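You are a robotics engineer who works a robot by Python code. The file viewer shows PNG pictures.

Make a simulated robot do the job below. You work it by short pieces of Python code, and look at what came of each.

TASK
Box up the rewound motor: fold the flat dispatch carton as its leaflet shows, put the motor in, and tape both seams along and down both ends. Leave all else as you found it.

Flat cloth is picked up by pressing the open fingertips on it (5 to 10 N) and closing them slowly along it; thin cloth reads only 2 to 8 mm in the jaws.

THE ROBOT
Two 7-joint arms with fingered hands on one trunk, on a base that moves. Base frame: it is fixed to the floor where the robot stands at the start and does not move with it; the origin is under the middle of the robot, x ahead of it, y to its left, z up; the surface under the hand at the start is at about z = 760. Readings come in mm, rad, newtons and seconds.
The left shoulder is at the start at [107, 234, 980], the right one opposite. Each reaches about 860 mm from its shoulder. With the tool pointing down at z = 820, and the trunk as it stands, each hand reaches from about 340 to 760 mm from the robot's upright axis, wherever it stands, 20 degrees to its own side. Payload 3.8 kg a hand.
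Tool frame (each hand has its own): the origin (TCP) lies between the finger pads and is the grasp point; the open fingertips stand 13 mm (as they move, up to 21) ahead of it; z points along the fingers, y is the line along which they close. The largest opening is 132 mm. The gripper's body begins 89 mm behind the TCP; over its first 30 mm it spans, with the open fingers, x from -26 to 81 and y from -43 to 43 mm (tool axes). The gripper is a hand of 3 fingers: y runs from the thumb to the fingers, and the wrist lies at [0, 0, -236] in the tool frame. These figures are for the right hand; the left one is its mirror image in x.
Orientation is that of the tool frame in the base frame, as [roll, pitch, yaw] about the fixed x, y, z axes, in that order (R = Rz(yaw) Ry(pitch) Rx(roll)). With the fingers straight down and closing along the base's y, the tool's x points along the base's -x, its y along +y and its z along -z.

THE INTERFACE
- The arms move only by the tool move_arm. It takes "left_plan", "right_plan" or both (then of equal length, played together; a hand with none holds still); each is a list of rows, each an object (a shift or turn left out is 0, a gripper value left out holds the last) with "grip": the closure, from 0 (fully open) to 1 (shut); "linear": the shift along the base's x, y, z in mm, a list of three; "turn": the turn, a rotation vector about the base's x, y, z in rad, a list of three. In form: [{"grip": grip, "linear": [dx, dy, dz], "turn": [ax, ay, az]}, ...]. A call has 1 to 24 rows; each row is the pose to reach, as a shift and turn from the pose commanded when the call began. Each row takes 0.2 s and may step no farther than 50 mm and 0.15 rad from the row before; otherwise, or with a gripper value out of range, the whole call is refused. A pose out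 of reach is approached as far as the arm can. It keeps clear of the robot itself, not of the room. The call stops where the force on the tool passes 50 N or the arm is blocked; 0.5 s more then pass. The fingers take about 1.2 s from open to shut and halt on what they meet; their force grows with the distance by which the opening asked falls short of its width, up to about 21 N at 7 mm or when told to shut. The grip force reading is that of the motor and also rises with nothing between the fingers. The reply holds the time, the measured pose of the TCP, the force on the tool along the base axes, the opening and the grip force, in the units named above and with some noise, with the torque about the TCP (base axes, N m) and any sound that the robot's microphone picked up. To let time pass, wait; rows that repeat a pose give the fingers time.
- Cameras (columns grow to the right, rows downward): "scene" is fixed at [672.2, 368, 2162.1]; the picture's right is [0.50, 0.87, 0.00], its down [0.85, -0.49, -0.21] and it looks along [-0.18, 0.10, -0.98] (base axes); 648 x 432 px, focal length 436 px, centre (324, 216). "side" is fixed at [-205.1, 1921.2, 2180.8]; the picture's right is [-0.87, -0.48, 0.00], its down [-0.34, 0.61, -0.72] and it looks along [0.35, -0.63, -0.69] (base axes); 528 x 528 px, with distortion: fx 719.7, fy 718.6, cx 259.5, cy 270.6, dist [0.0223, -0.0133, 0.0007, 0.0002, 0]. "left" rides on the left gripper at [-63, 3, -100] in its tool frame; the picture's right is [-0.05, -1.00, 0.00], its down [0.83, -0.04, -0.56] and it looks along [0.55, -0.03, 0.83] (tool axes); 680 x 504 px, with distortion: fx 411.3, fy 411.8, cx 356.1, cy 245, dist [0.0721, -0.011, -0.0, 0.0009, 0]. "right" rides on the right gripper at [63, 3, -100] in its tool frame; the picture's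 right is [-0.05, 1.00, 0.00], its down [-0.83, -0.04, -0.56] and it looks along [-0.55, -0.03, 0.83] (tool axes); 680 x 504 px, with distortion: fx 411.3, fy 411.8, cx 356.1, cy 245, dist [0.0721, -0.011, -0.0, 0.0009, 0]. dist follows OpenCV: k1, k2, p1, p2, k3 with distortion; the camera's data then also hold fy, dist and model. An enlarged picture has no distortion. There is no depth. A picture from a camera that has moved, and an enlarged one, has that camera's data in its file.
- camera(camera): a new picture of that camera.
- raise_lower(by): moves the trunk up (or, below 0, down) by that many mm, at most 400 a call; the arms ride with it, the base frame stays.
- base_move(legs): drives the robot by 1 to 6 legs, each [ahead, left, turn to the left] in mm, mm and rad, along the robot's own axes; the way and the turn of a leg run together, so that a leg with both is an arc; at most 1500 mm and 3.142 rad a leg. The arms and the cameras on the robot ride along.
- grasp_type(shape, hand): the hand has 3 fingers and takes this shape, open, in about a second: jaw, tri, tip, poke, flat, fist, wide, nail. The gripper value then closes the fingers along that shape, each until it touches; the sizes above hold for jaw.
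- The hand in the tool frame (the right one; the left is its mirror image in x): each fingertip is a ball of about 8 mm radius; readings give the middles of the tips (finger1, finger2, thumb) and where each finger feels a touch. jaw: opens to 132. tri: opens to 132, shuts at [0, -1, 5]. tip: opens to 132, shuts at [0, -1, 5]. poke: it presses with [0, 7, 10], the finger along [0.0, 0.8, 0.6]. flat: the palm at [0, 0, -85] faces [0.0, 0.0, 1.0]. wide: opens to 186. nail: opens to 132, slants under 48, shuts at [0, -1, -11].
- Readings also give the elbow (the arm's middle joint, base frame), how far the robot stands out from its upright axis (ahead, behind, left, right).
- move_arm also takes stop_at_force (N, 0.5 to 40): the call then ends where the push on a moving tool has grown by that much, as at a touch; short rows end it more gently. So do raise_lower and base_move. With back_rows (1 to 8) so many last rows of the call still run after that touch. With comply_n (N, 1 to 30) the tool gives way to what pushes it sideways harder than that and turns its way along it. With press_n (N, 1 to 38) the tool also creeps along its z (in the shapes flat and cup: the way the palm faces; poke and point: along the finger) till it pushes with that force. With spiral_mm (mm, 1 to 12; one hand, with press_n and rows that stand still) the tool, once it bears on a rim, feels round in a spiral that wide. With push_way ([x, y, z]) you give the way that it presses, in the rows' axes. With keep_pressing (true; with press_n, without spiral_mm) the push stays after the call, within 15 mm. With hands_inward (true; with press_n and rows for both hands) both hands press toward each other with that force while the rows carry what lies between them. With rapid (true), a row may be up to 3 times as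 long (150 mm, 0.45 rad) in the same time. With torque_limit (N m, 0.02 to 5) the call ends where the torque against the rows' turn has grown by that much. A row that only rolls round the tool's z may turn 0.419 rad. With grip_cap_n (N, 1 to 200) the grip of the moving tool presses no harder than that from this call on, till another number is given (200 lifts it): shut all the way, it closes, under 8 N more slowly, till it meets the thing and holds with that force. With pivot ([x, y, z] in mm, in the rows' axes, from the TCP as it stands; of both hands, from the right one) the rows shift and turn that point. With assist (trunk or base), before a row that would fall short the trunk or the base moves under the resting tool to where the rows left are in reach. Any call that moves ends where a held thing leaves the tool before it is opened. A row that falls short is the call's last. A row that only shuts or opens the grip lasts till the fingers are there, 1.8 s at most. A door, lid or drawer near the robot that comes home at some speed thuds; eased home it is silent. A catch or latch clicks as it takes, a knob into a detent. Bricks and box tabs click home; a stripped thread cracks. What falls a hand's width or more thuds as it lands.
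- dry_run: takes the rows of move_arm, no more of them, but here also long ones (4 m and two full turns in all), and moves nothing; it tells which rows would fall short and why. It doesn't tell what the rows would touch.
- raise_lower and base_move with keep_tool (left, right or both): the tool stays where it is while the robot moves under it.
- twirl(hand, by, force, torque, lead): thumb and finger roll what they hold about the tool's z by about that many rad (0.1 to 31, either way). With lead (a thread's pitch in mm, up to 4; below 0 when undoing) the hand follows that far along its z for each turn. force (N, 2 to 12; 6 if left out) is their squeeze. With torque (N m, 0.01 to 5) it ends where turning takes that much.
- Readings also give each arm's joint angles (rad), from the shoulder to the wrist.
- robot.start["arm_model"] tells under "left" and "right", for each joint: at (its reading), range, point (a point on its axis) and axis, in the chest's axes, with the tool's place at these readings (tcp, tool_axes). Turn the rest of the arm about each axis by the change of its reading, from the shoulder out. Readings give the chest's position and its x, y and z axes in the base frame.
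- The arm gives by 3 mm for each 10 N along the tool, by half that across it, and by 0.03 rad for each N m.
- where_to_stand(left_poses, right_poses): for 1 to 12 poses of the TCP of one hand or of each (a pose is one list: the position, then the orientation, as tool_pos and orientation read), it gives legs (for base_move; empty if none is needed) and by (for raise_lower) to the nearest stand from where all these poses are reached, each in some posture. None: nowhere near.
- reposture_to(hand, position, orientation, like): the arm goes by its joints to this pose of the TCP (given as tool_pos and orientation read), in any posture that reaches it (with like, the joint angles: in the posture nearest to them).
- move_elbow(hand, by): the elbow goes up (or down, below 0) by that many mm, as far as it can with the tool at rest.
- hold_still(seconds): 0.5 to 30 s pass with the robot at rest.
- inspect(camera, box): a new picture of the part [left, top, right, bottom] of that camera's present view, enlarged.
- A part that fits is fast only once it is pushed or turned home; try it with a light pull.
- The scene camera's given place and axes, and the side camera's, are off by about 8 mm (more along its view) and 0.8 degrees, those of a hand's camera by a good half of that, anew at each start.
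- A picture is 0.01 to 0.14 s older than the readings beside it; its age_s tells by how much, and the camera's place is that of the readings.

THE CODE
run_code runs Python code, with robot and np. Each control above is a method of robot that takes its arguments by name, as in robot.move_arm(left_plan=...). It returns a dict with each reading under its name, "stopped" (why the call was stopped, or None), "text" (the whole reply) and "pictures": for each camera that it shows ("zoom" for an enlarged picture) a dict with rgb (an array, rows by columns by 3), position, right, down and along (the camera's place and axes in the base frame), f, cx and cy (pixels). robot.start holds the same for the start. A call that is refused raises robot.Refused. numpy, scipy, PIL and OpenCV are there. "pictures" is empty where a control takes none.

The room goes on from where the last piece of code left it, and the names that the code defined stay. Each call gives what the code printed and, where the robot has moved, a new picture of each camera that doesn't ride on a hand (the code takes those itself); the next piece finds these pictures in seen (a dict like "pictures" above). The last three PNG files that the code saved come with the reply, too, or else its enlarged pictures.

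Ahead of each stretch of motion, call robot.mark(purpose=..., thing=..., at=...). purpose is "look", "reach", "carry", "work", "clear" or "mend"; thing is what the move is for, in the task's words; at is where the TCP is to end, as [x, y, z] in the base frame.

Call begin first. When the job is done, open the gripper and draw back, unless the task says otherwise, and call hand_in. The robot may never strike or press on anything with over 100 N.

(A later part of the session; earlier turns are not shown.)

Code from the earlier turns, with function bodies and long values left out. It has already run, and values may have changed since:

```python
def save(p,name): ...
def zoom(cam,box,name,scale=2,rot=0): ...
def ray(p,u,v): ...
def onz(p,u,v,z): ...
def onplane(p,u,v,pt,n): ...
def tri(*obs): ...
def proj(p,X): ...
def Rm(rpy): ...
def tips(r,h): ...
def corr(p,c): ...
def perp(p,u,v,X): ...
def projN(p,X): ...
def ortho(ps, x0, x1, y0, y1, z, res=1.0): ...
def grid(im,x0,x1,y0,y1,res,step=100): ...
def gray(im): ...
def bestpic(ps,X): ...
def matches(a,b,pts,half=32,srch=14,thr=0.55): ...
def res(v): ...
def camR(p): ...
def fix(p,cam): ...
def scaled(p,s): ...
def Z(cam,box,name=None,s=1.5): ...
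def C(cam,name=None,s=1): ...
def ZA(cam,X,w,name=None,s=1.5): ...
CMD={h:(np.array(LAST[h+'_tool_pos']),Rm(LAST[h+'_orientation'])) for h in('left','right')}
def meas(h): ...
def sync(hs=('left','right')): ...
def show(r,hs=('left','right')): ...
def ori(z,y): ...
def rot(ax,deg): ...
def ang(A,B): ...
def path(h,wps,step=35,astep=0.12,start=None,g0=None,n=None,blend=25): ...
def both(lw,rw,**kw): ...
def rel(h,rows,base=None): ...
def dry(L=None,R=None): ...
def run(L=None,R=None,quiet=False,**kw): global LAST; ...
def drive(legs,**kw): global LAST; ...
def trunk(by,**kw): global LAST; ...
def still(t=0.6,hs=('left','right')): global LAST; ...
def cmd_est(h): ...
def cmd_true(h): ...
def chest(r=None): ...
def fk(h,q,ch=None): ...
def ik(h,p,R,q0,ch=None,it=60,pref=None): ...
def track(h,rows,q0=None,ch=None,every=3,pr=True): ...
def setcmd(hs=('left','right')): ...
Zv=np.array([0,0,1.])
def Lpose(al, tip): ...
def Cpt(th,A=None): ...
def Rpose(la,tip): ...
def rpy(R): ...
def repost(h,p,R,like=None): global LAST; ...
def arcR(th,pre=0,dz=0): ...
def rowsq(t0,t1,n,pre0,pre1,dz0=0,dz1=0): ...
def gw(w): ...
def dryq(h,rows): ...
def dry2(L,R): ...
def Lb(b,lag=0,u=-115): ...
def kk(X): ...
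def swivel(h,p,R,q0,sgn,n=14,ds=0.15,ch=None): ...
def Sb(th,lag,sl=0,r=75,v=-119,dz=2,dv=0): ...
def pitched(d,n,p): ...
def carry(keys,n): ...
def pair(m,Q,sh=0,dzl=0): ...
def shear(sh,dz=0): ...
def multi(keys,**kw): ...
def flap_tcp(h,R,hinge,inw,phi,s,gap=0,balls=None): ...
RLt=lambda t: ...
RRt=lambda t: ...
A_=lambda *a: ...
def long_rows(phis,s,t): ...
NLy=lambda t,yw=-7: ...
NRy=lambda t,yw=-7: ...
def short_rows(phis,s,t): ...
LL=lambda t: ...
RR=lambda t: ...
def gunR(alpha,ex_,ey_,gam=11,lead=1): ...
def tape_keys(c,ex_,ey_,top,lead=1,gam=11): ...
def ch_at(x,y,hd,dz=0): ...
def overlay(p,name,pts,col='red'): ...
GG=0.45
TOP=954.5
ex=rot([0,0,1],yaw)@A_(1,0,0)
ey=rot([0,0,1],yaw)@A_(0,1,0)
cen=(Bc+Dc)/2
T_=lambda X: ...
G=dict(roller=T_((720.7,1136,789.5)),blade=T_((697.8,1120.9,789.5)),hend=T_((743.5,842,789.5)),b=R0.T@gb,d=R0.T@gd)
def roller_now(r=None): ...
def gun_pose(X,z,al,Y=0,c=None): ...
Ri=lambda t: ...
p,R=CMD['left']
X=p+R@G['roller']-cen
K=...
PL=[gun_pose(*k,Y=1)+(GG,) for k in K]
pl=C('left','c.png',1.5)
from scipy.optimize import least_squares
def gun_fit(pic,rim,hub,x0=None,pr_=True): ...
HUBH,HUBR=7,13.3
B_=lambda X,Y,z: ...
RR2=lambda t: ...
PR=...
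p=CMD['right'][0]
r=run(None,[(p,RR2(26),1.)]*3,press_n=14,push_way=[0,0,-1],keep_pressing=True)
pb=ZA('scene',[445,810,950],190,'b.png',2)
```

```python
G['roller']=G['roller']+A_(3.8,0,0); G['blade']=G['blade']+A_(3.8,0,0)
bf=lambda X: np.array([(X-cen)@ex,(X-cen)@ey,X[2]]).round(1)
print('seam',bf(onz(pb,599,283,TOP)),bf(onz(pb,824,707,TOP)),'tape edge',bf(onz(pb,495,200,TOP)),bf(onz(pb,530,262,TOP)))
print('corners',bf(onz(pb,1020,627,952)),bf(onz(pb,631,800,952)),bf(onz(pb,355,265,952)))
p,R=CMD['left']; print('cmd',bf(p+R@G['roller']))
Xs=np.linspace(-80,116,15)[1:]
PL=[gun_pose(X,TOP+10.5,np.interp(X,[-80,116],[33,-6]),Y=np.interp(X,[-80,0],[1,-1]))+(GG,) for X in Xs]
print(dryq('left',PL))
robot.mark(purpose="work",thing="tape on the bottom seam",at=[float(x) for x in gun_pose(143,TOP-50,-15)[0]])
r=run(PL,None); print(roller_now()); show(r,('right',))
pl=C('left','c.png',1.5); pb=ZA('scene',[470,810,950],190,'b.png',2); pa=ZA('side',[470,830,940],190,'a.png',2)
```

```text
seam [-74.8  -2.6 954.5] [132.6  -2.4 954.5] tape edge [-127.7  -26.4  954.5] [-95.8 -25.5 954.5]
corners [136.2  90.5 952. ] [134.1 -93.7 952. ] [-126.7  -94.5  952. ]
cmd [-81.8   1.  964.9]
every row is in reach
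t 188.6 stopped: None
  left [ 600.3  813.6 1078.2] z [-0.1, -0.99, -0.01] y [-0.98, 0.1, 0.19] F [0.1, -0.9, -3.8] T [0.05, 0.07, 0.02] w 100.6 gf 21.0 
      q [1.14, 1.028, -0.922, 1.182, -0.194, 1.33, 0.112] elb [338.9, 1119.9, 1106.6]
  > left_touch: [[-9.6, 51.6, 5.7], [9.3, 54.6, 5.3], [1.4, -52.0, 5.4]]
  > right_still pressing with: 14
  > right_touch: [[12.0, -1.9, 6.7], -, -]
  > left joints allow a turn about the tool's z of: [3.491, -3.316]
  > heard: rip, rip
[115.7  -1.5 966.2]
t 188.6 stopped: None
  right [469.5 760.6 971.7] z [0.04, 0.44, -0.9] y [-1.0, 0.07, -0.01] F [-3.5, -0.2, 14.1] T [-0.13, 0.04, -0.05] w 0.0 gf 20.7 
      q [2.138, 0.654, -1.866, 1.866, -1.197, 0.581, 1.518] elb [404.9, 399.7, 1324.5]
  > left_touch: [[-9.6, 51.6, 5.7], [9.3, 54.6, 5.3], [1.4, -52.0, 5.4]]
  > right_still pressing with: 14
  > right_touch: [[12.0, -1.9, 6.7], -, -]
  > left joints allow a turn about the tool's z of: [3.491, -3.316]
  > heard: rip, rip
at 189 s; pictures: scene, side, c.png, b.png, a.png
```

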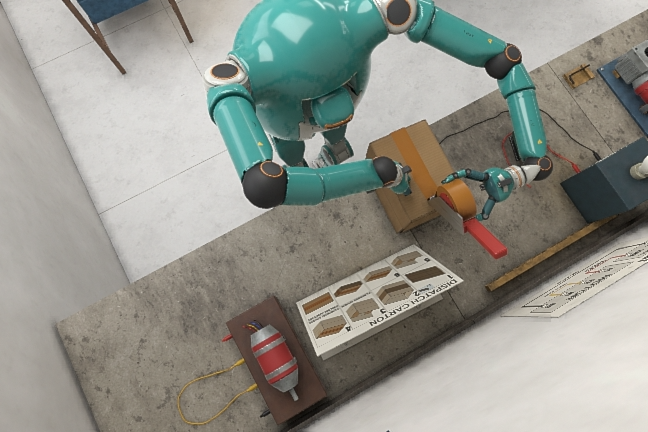

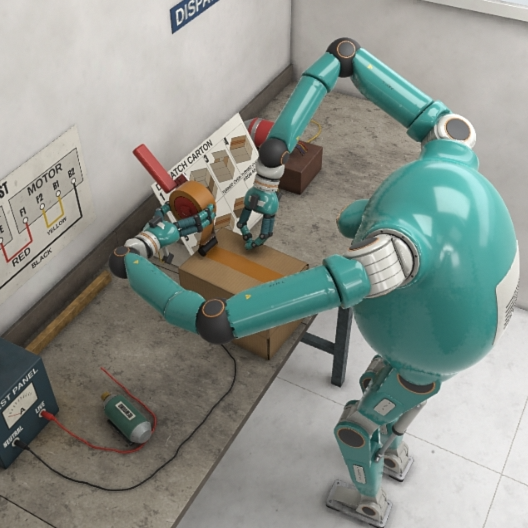

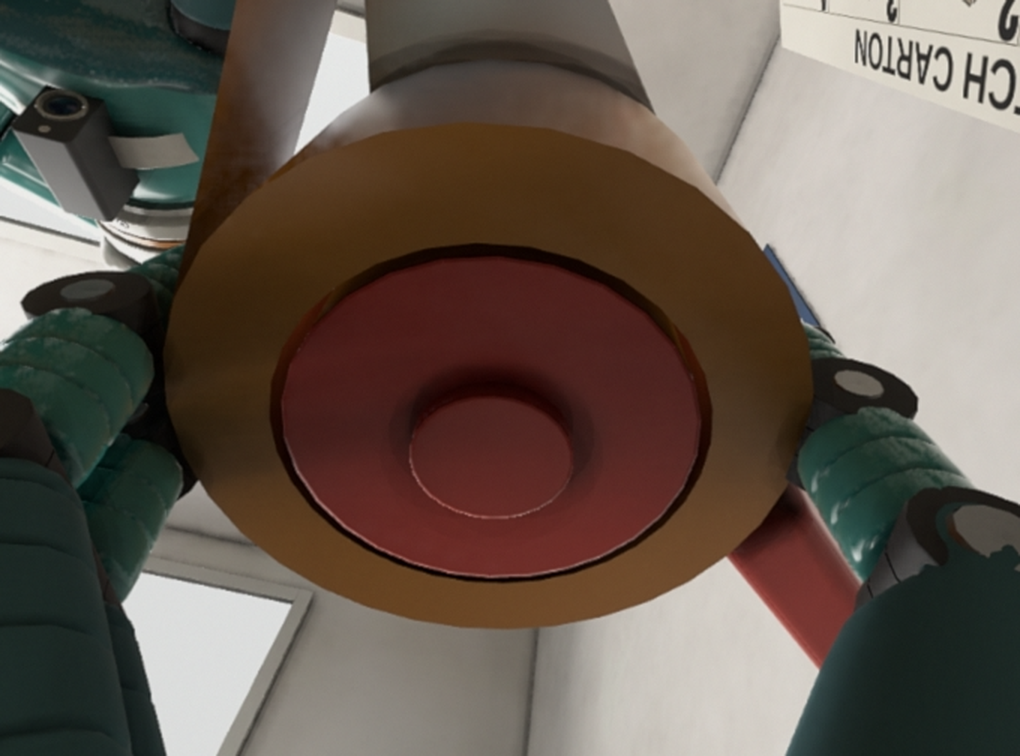

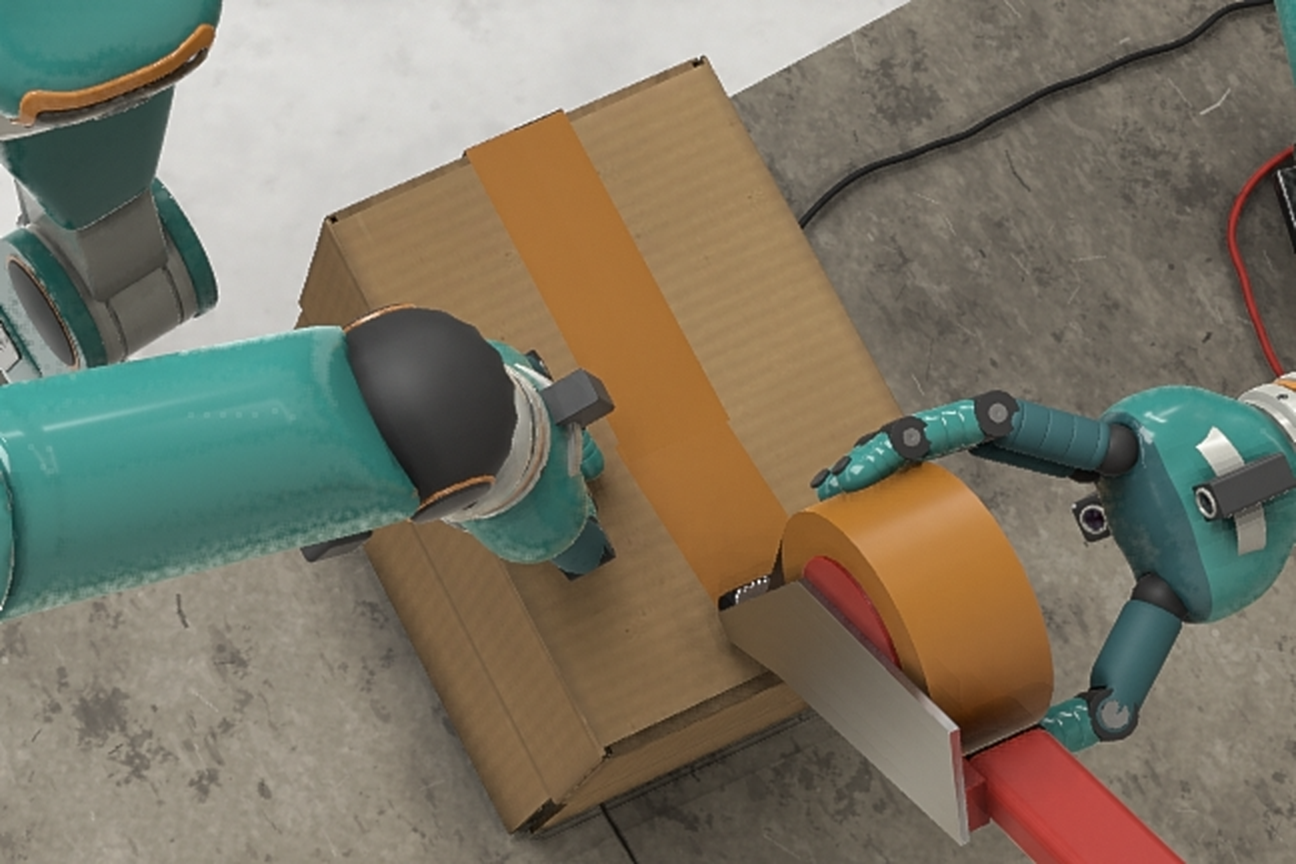

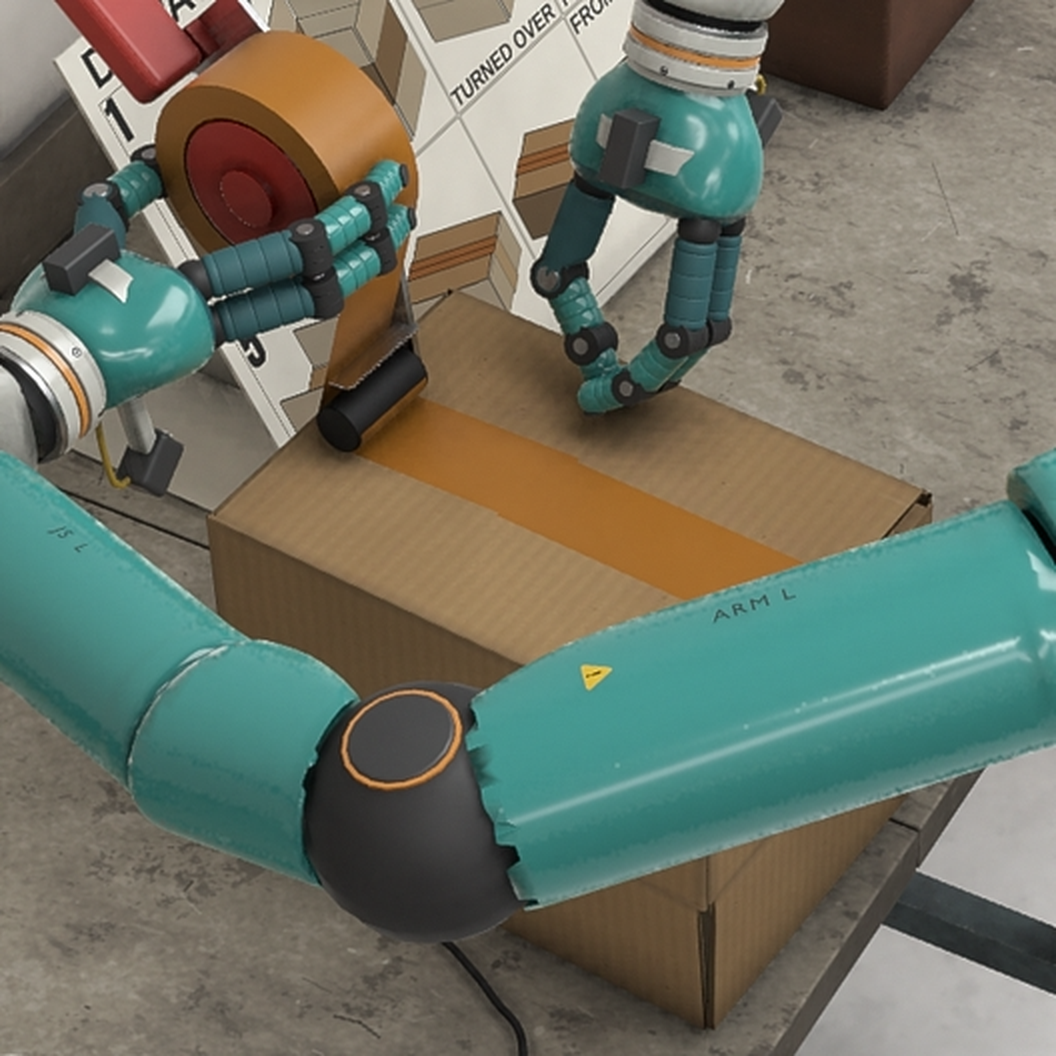

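```python
pa=ZA('side',[520,815,960],80,'a.png',2); pb=ZA('scene',[510,815,955],90,'b.png',2); pr=C('right','d.png',1.5)
print(bf(onz(pb,648,432,TOP)))
```

```text
[ 57.   -4.3 954.5]
at 189 s; pictures: a.png, b.png, d.png
```

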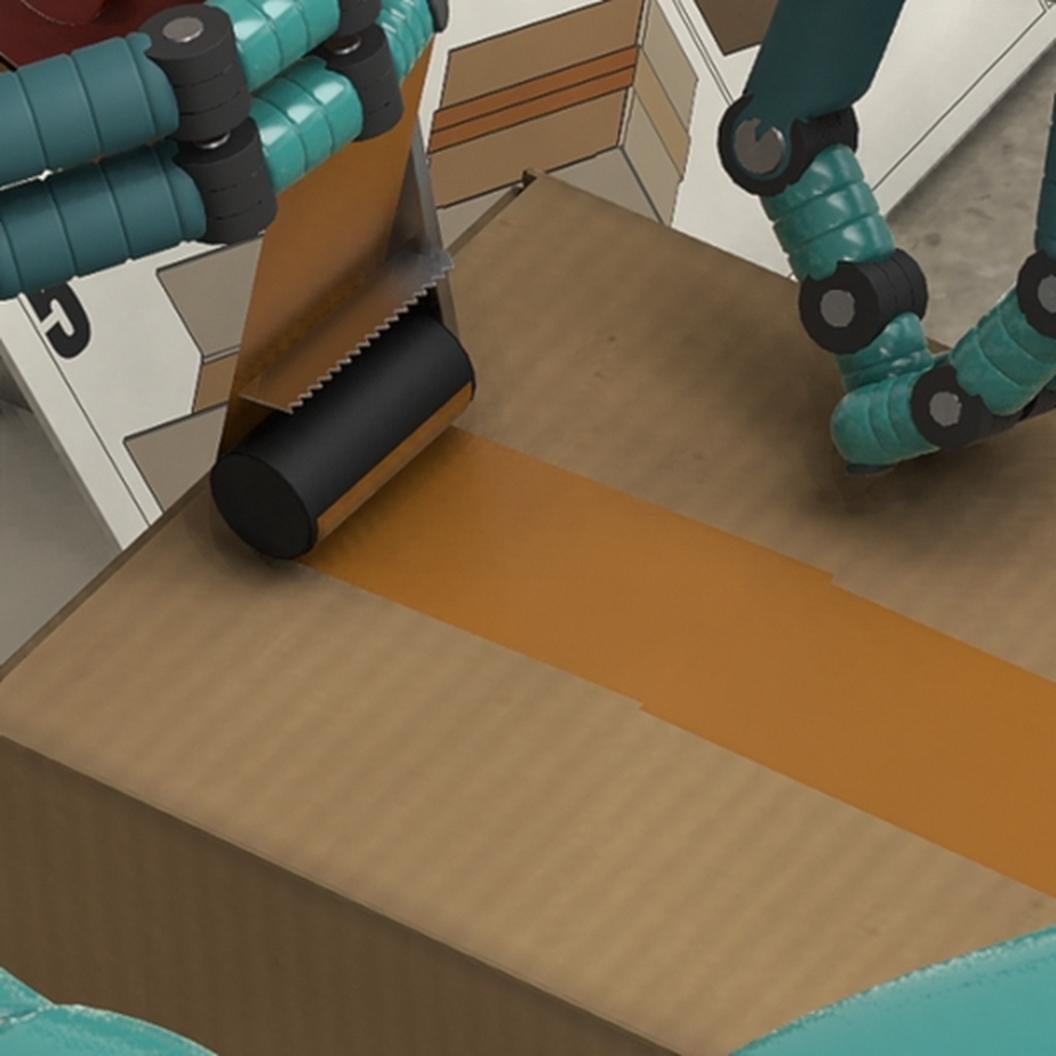

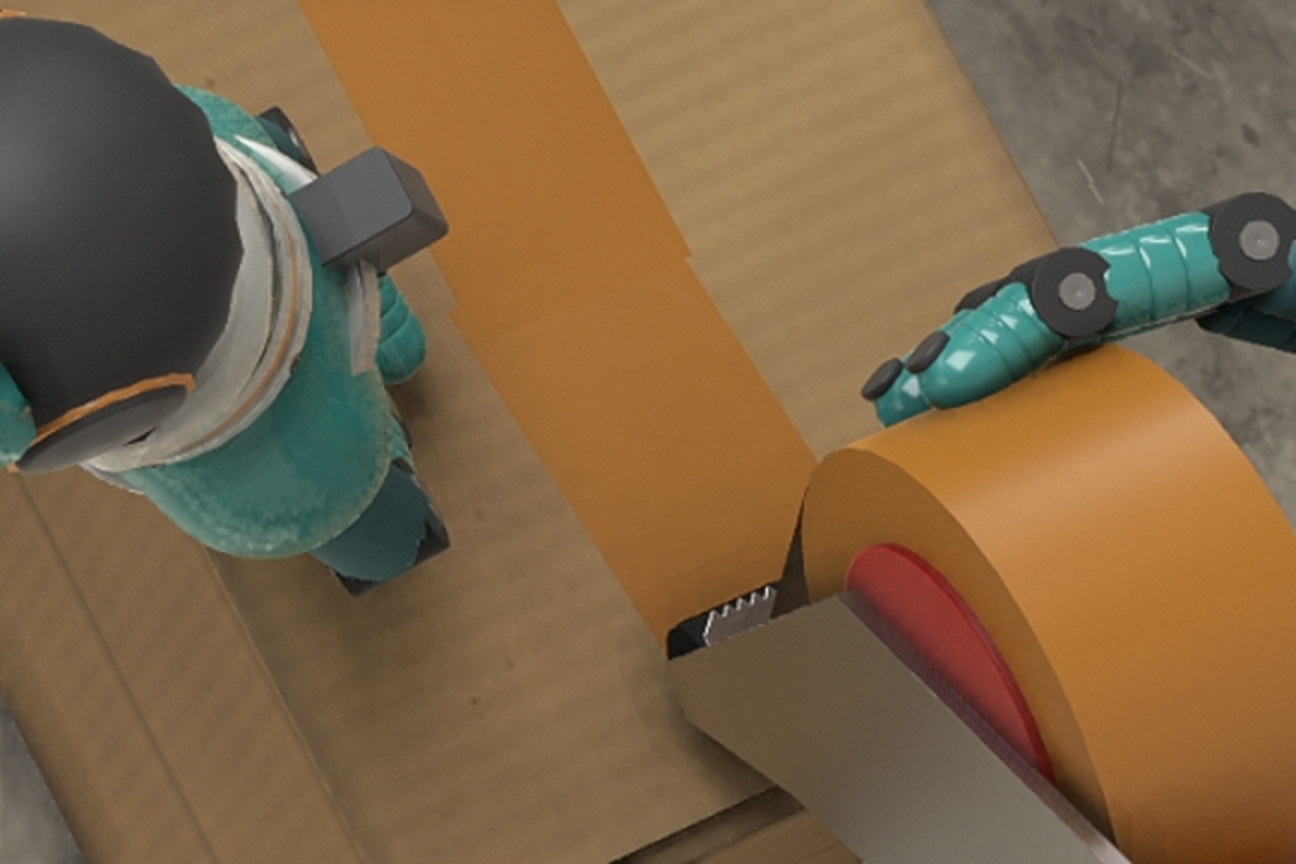

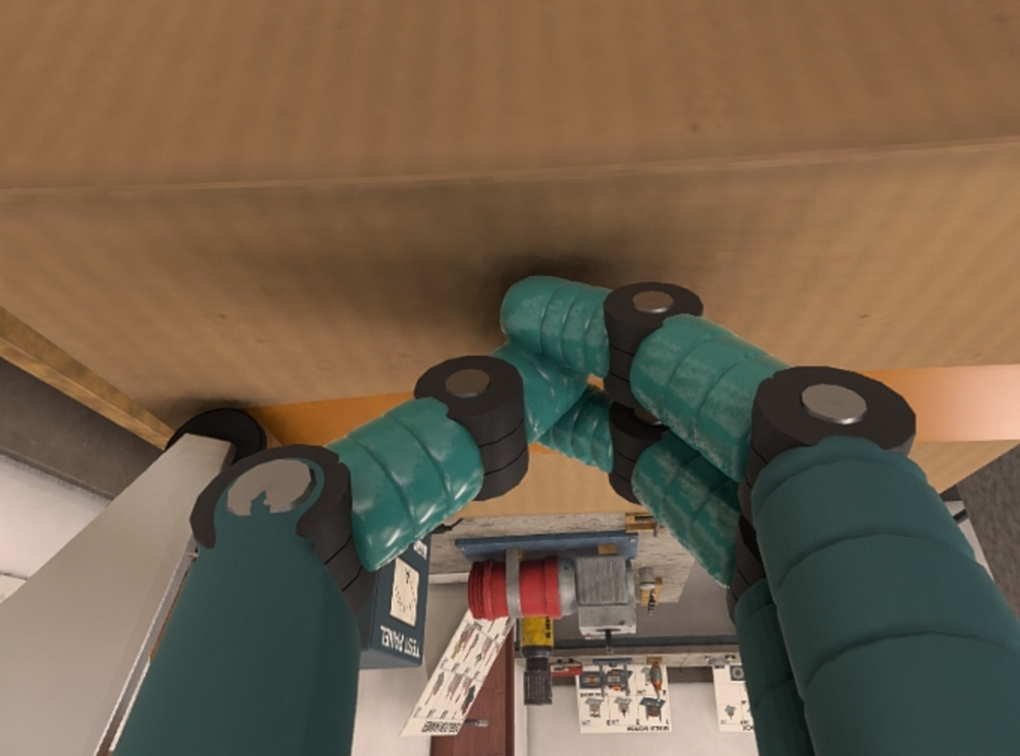

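```python
print('step R',bf(tri((pa,833,577),(pb,451,314))[0]),'step L',bf(tri((pa,641,704),(pb,688,260))[0]))
print('blade R end',bf(tri((pa,452,265),(pb,705,622))[0]),'model',bf(meas('left')[0]+meas('left')[1]@(G['blade']+A_(0,0,25))))
n=meas('left')[1][:,2]; 
for Y in (22,25,28): print('roller face',Y,bf(onplane(pa,263,505,cen+ey*Y,ey)))
print('roller far face (right cam)',[bf(onplane(pr,216,446,cen+ey*Y,ey)) for Y in (-24,-27)], 'bottom',[bf(onplane(pr,222,408,cen+ey*Y,ey)) for Y in (-24,-27)])
print('model roller',roller_now())
print('tape edge L',bf(onz(pa,641,707,TOP)),bf(onz(pa,300,562,TOP)),bf(onz(pa,1050,893,TOP)),' R',bf(onz(pa,833,575,TOP)),bf(onz(pa,455,428,TOP)),bf(onz(pa,1050,681,TOP)))
print('scene edge R',bf(onz(pb,452,316,TOP)),bf(onz(pb,665,650,TOP)),bf(onz(pb,300,2,TOP)),'L',bf(onz(pb,688,260,TOP)),bf(onz(pb,815,460,TOP)),bf(onz(pb,556,2,TOP)))
```

```text
step R [ 18.4 -29.1 954.3] step L [ 28.4  19.6 954.9]
blade R end [102.2 -26.3 994.9] model [105.4 -26.4 991.7]
roller face 22 [113.6  22.  964.7]
roller face 25 [111.1  25.  968.2]
roller face 28 [108.6  28.  971.8]
roller far face (right cam) [array([109.6, -24. , 968.5]), array([107.8, -27. , 969.9])] bottom [array([110.7, -24. , 958. ]), array([108.9, -27. , 959.6])]
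model roller [115.7  -1.5 966.2]
tape edge L [ 28.2  19.9 954.5] [105.3  22.5 954.5] [-62.9  19.6 954.5]  R [ 18.4 -29.5 954.5] [102.8 -24.3 954.5] [-32.1 -27.5 954.5]
scene edge R [ 19.1 -29.  954.5] [ 98.5 -22.2 954.5] [-53.1 -26.7 954.5] L [ 28.4  19.8 954.5] [ 76.1  23.5 954.5] [-31.5  20.9 954.5]
at 189 s; pictures: none, as the robot has not moved
```

```python
p,R=meas('left'); new=R.T@(B_(110.5,-1,968.3)-p); old=G['roller'].copy(); c=A_(3.8,0,5)
da=np.degrees(np.arctan2(new[1]-c[1],new[0]-c[0])-np.arctan2(old[1]-c[1],old[0]-c[0])); print(old,new,da)
Rz_=rot([0,0,1],da); G['roller']=new; G['b']=Rz_@G['b']; G['d']=Rz_@G['d']; G['blade']=new+26*G['b']+12*G['d']
PL=[gun_pose(X,z,al,Y=Y)+(GG,) for X,z,al,Y in [(100,969.5,-6,-1),(75,970,-2,-2),(48,970,2,-3),(26,969.5,5,-3.5),(20,967,6,-3.5),(20,964,6,-3.5)]]
print(dryq('left',PL))
robot.mark(purpose="mend",thing="tape on the bottom seam (stretch not pressed on)",at=[float(x) for x in PL[-1][0]])
r=run(PL,None); print(roller_now())
pb=ZA('scene',[490,815,955],110,'b.png',2); pa=ZA('side',[490,815,960],100,'a.png',2)
```

```text
[-116.4   12.1    5.2] [-115.3   17.6    4.8] -2.6779557528616857
every row is in reach
t 190.3 stopped: None
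  left [ 480.6  822.  1080.7] z [-0.1, -1.0, -0.0] y [-0.99, 0.1, -0.06] F [0.1, 0.9, 3.0] T [0.03, 0.1, -0.03] w 100.6 gf 20.4 
      q [0.82, 1.325, -0.763, 1.758, -0.119, 1.098, -0.195] elb [244.3, 1190.6, 1121.1]
  > left_touch: [[-10.0, 51.4, 6.3], [10.3, 54.0, 6.4], [1.3, -52.6, 5.4]]
  > right_still pressing with: 14
  > right_touch: [[12.2, -2.6, 7.6], -, -]
  > left joints allow a turn about the tool's z of: [3.665, -3.665]
[ 19.4  -3.1 964.5]
at 190 s; pictures: scene, side, b.png, a.png
```

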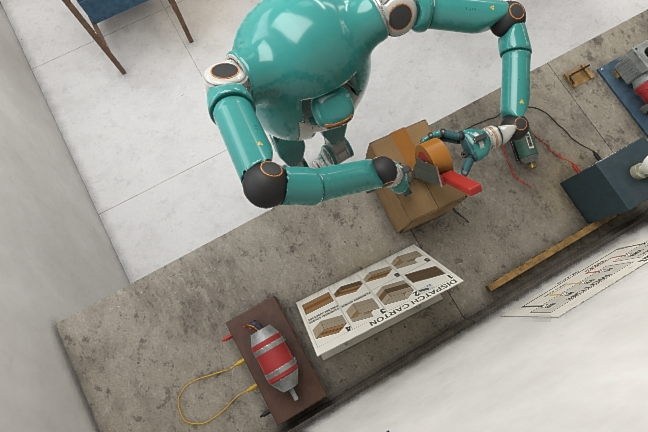

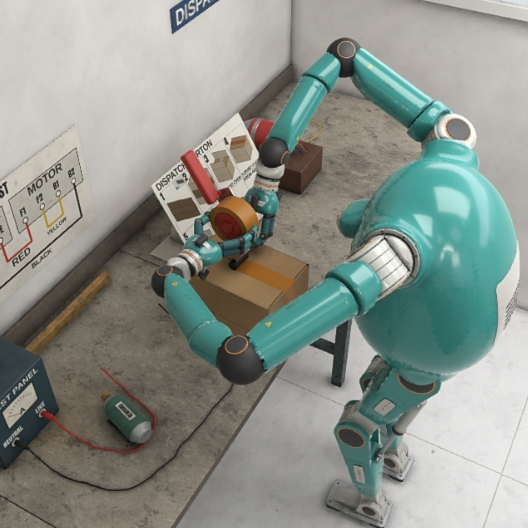

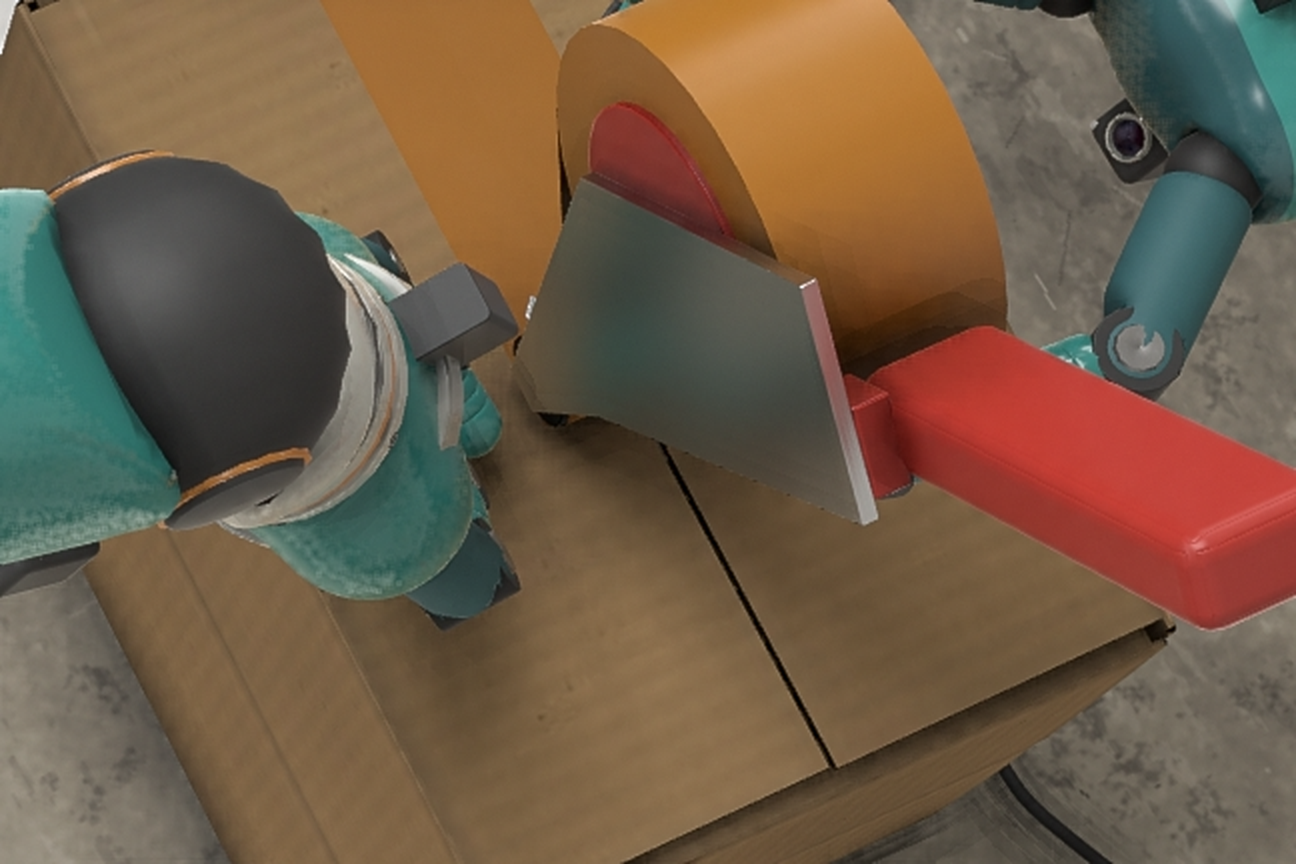

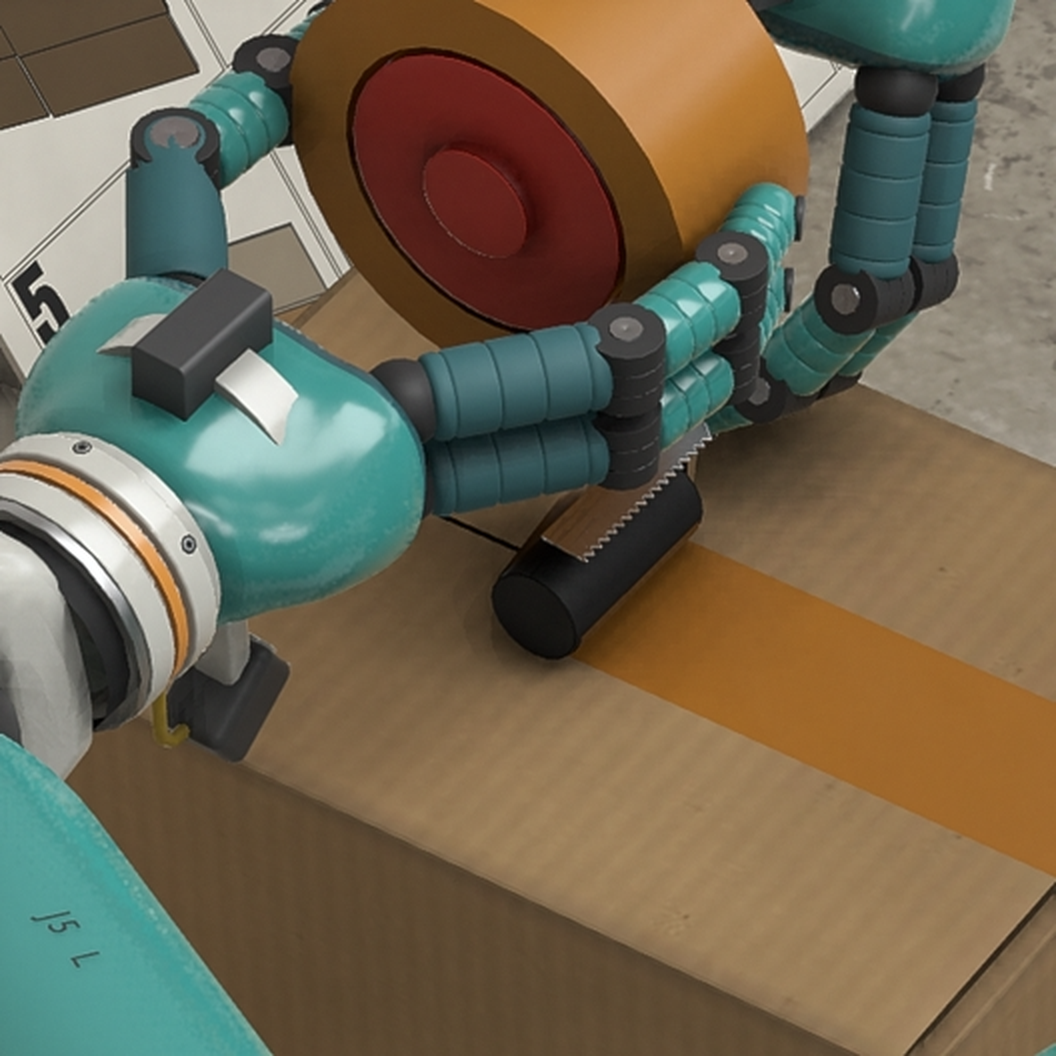

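```python
Xs=np.linspace(20,122,11)[1:]
PL=[gun_pose(X,964,np.interp(X,[20,122],[6,-6]),Y=np.interp(X,[20,70],[-3.5,-2.5]))+(GG,) for X in Xs]
robot.mark(purpose="work",thing="tape on the bottom seam",at=[float(x) for x in gun_pose(147,TOP-50,-15)[0]])
r=run(PL,None,press_n=4.5,push_way=[0,0,-1]); print(roller_now()); show(r,('right',))
pb=ZA('scene',[520,815,955],110,'b.png',2); pa=ZA('side',[520,815,960],100,'a.png',2); pl=C('left','c.png',1.5)
```

```text
t 192.7 stopped: None
  left [ 606.9  810.7 1076.8] z [-0.11, -0.99, -0.0] y [-0.98, 0.11, 0.15] F [-0.5, 0.4, -0.2] T [0.03, 0.22, 0.02] w 99.9 gf 21.2 
      q [1.148, 0.997, -0.913, 1.134, -0.208, 1.353, 0.075] elb [341.7, 1111.2, 1105.7]
  > left_touch: [[-9.8, 52.0, 5.4], [9.6, 53.3, 5.2], [0.3, -52.2, 5.3]]
  > right_still pressing with: 14
  > right_touch: [[11.6, -2.4, 5.9], -, -]
  > left joints allow a turn about the tool's z of: [3.491, -3.316]
  > heard: rip
[121.9  -3.9 965.4]
t 192.7 stopped: None
  right [469.4 760.7 971.5] z [0.04, 0.44, -0.9] y [-1.0, 0.07, -0.01] F [-3.5, -0.1, 13.9] T [-0.13, 0.06, -0.05] w 0.0 gf 21.2 
      q [2.136, 0.654, -1.866, 1.864, -1.197, 0.581, 1.518] elb [404.9, 399.7, 1324.5]
  > left_touch: [[-9.8, 52.0, 5.4], [9.6, 53.3, 5.2], [0.3, -52.2, 5.3]]
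  > right_still pressing with: 14
  > right_touch: [[11.6, -2.4, 5.9], -, -]
  > left joints allow a turn about the tool's z of: [3.491, -3.316]
  > heard: rip
at 193 s; pictures: scene, side, b.png, a.png, c.png
```

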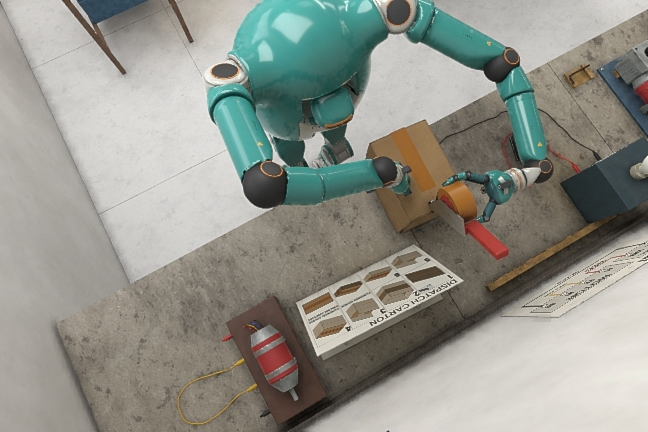

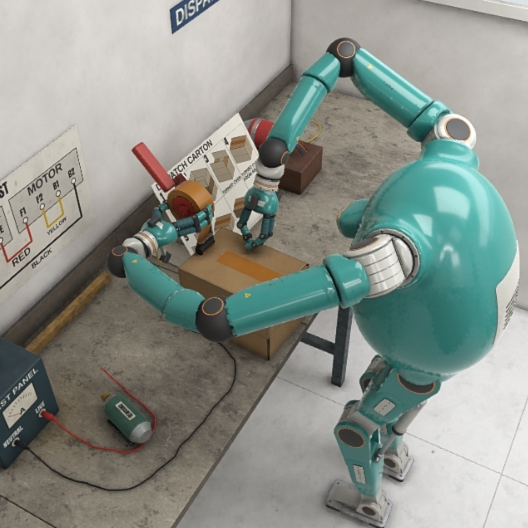

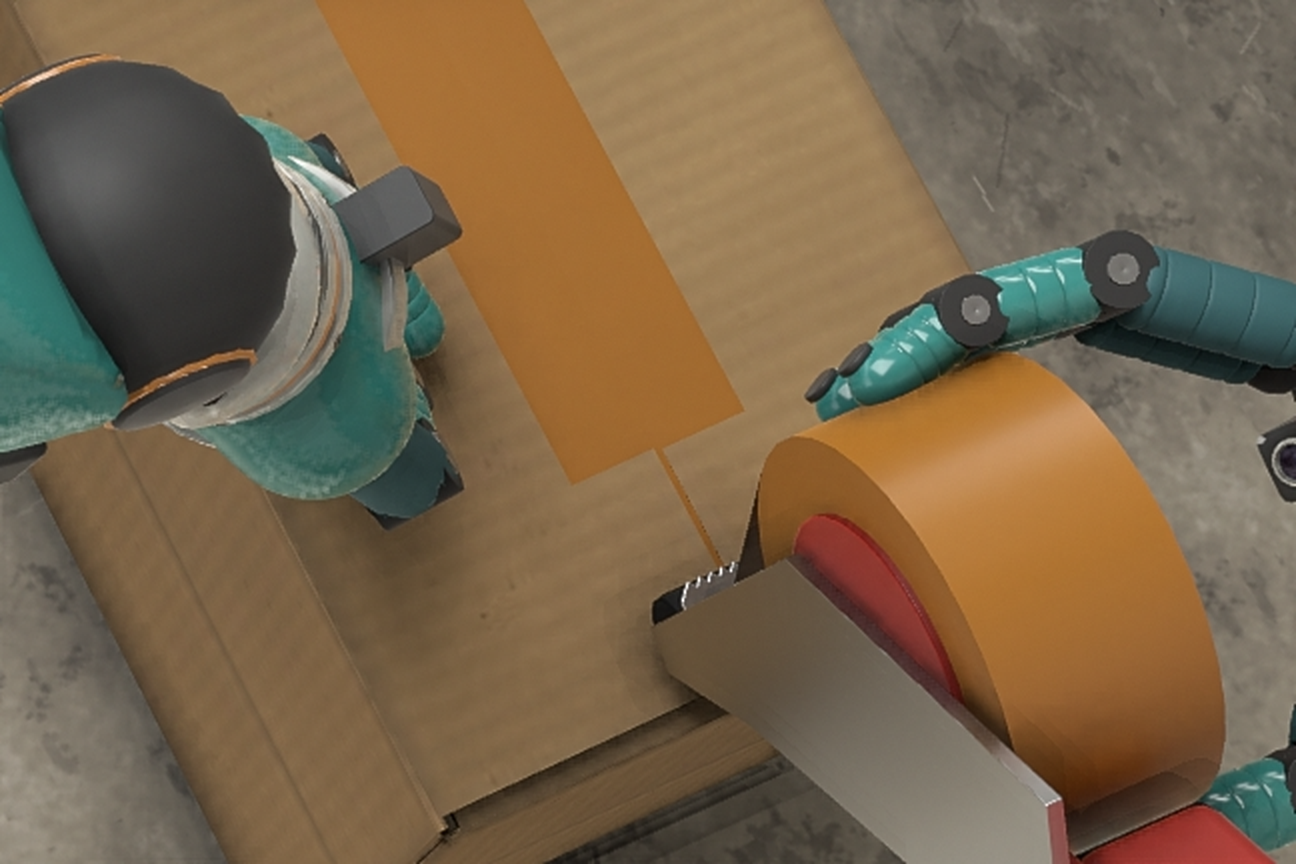

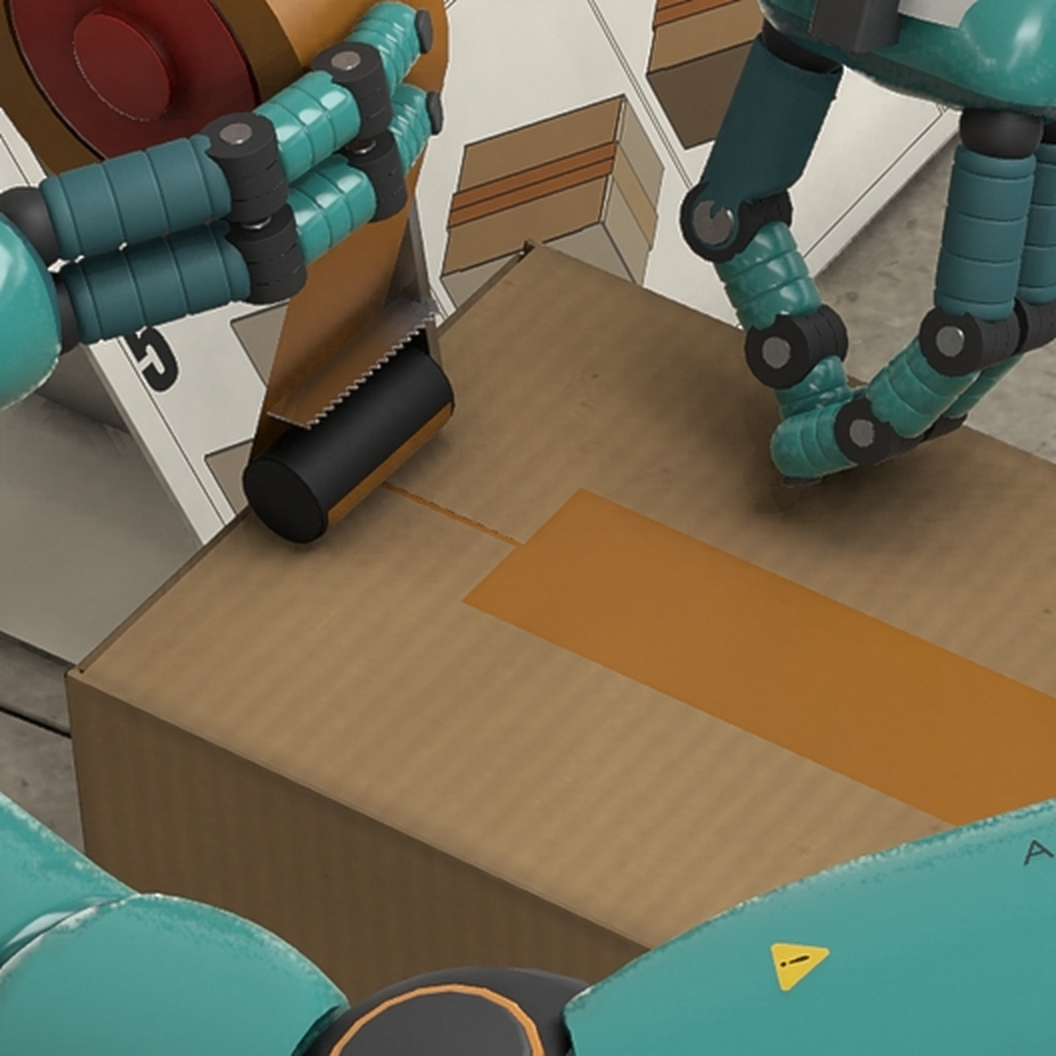

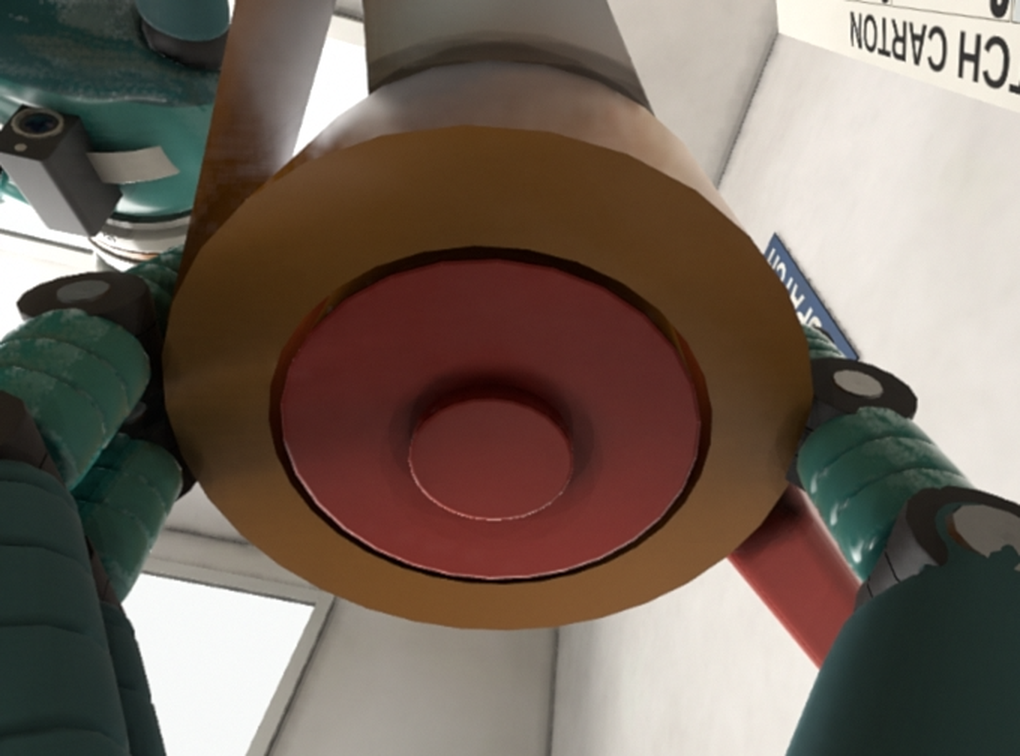

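```python
print(bf(onz(pb,572,485,TOP)),bf(onz(pb,744,411,TOP)))
PL=[gun_pose(X,z,al,Y=Y)+(GG,) for X,z,al,Y in [(108,968.5,-5,-2.5),(84,969,-2,-2.5),(62,968,1,-2.5),(57,965,2,-2.5),(57,963,2,-2.5)]]
robot.mark(purpose="mend",thing="tape on the bottom seam (stretch not pressed on)",at=[float(x) for x in PL[-1][0]])
r=run(PL,None,quiet=True); print(roller_now(),r['left_force'])
Xs=np.r_[57,np.linspace(57,124,8)[1:]]
PL=[gun_pose(X,963,np.interp(X,[57,124],[2,-6]),Y=-2.5)+(GG,) for X in Xs]
robot.mark(purpose="work",thing="tape on the bottom seam",at=[float(x) for x in gun_pose(147,TOP-50,-15)[0]])
r=run(PL,None,press_n=8,push_way=[0,0,-1]); print(roller_now())
pb=ZA('scene',[520,815,955],110,'b.png',2); pa=ZA('side',[520,815,960],100,'a.png',2); pl=C('left','c.png',1.5)
```

```text
[ 71.6 -26.6 954.5] [ 72.5  20.9 954.5]
[ 57.7  -2.  964.8] [0.5, 0.0, -0.6]
t 196.1 stopped: None
  left [ 609.3  813.  1075.6] z [-0.1, -1.0, 0.0] y [-0.98, 0.1, 0.15] F [-0.5, 1.1, 3.3] T [0.0, 0.39, -0.02] w 99.7 gf 20.8 
      q [1.138, 0.991, -0.89, 1.129, -0.223, 1.353, 0.084] elb [345.7, 1112.3, 1100.4]
  > left_touch: [[-10.3, 53.0, 5.3], [9.7, 54.0, 4.0], [1.0, -51.9, 5.5]]
  > right_still pressing with: 14
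  > right_touch: [[11.5, -2.4, 6.8], -, -]
  > left joints allow a turn about the tool's z of: [3.491, -3.316]
  > heard: rip
[123.8  -1.9 964.3]
at 196 s; pictures: scene, side, b.png, a.png, c.png
```

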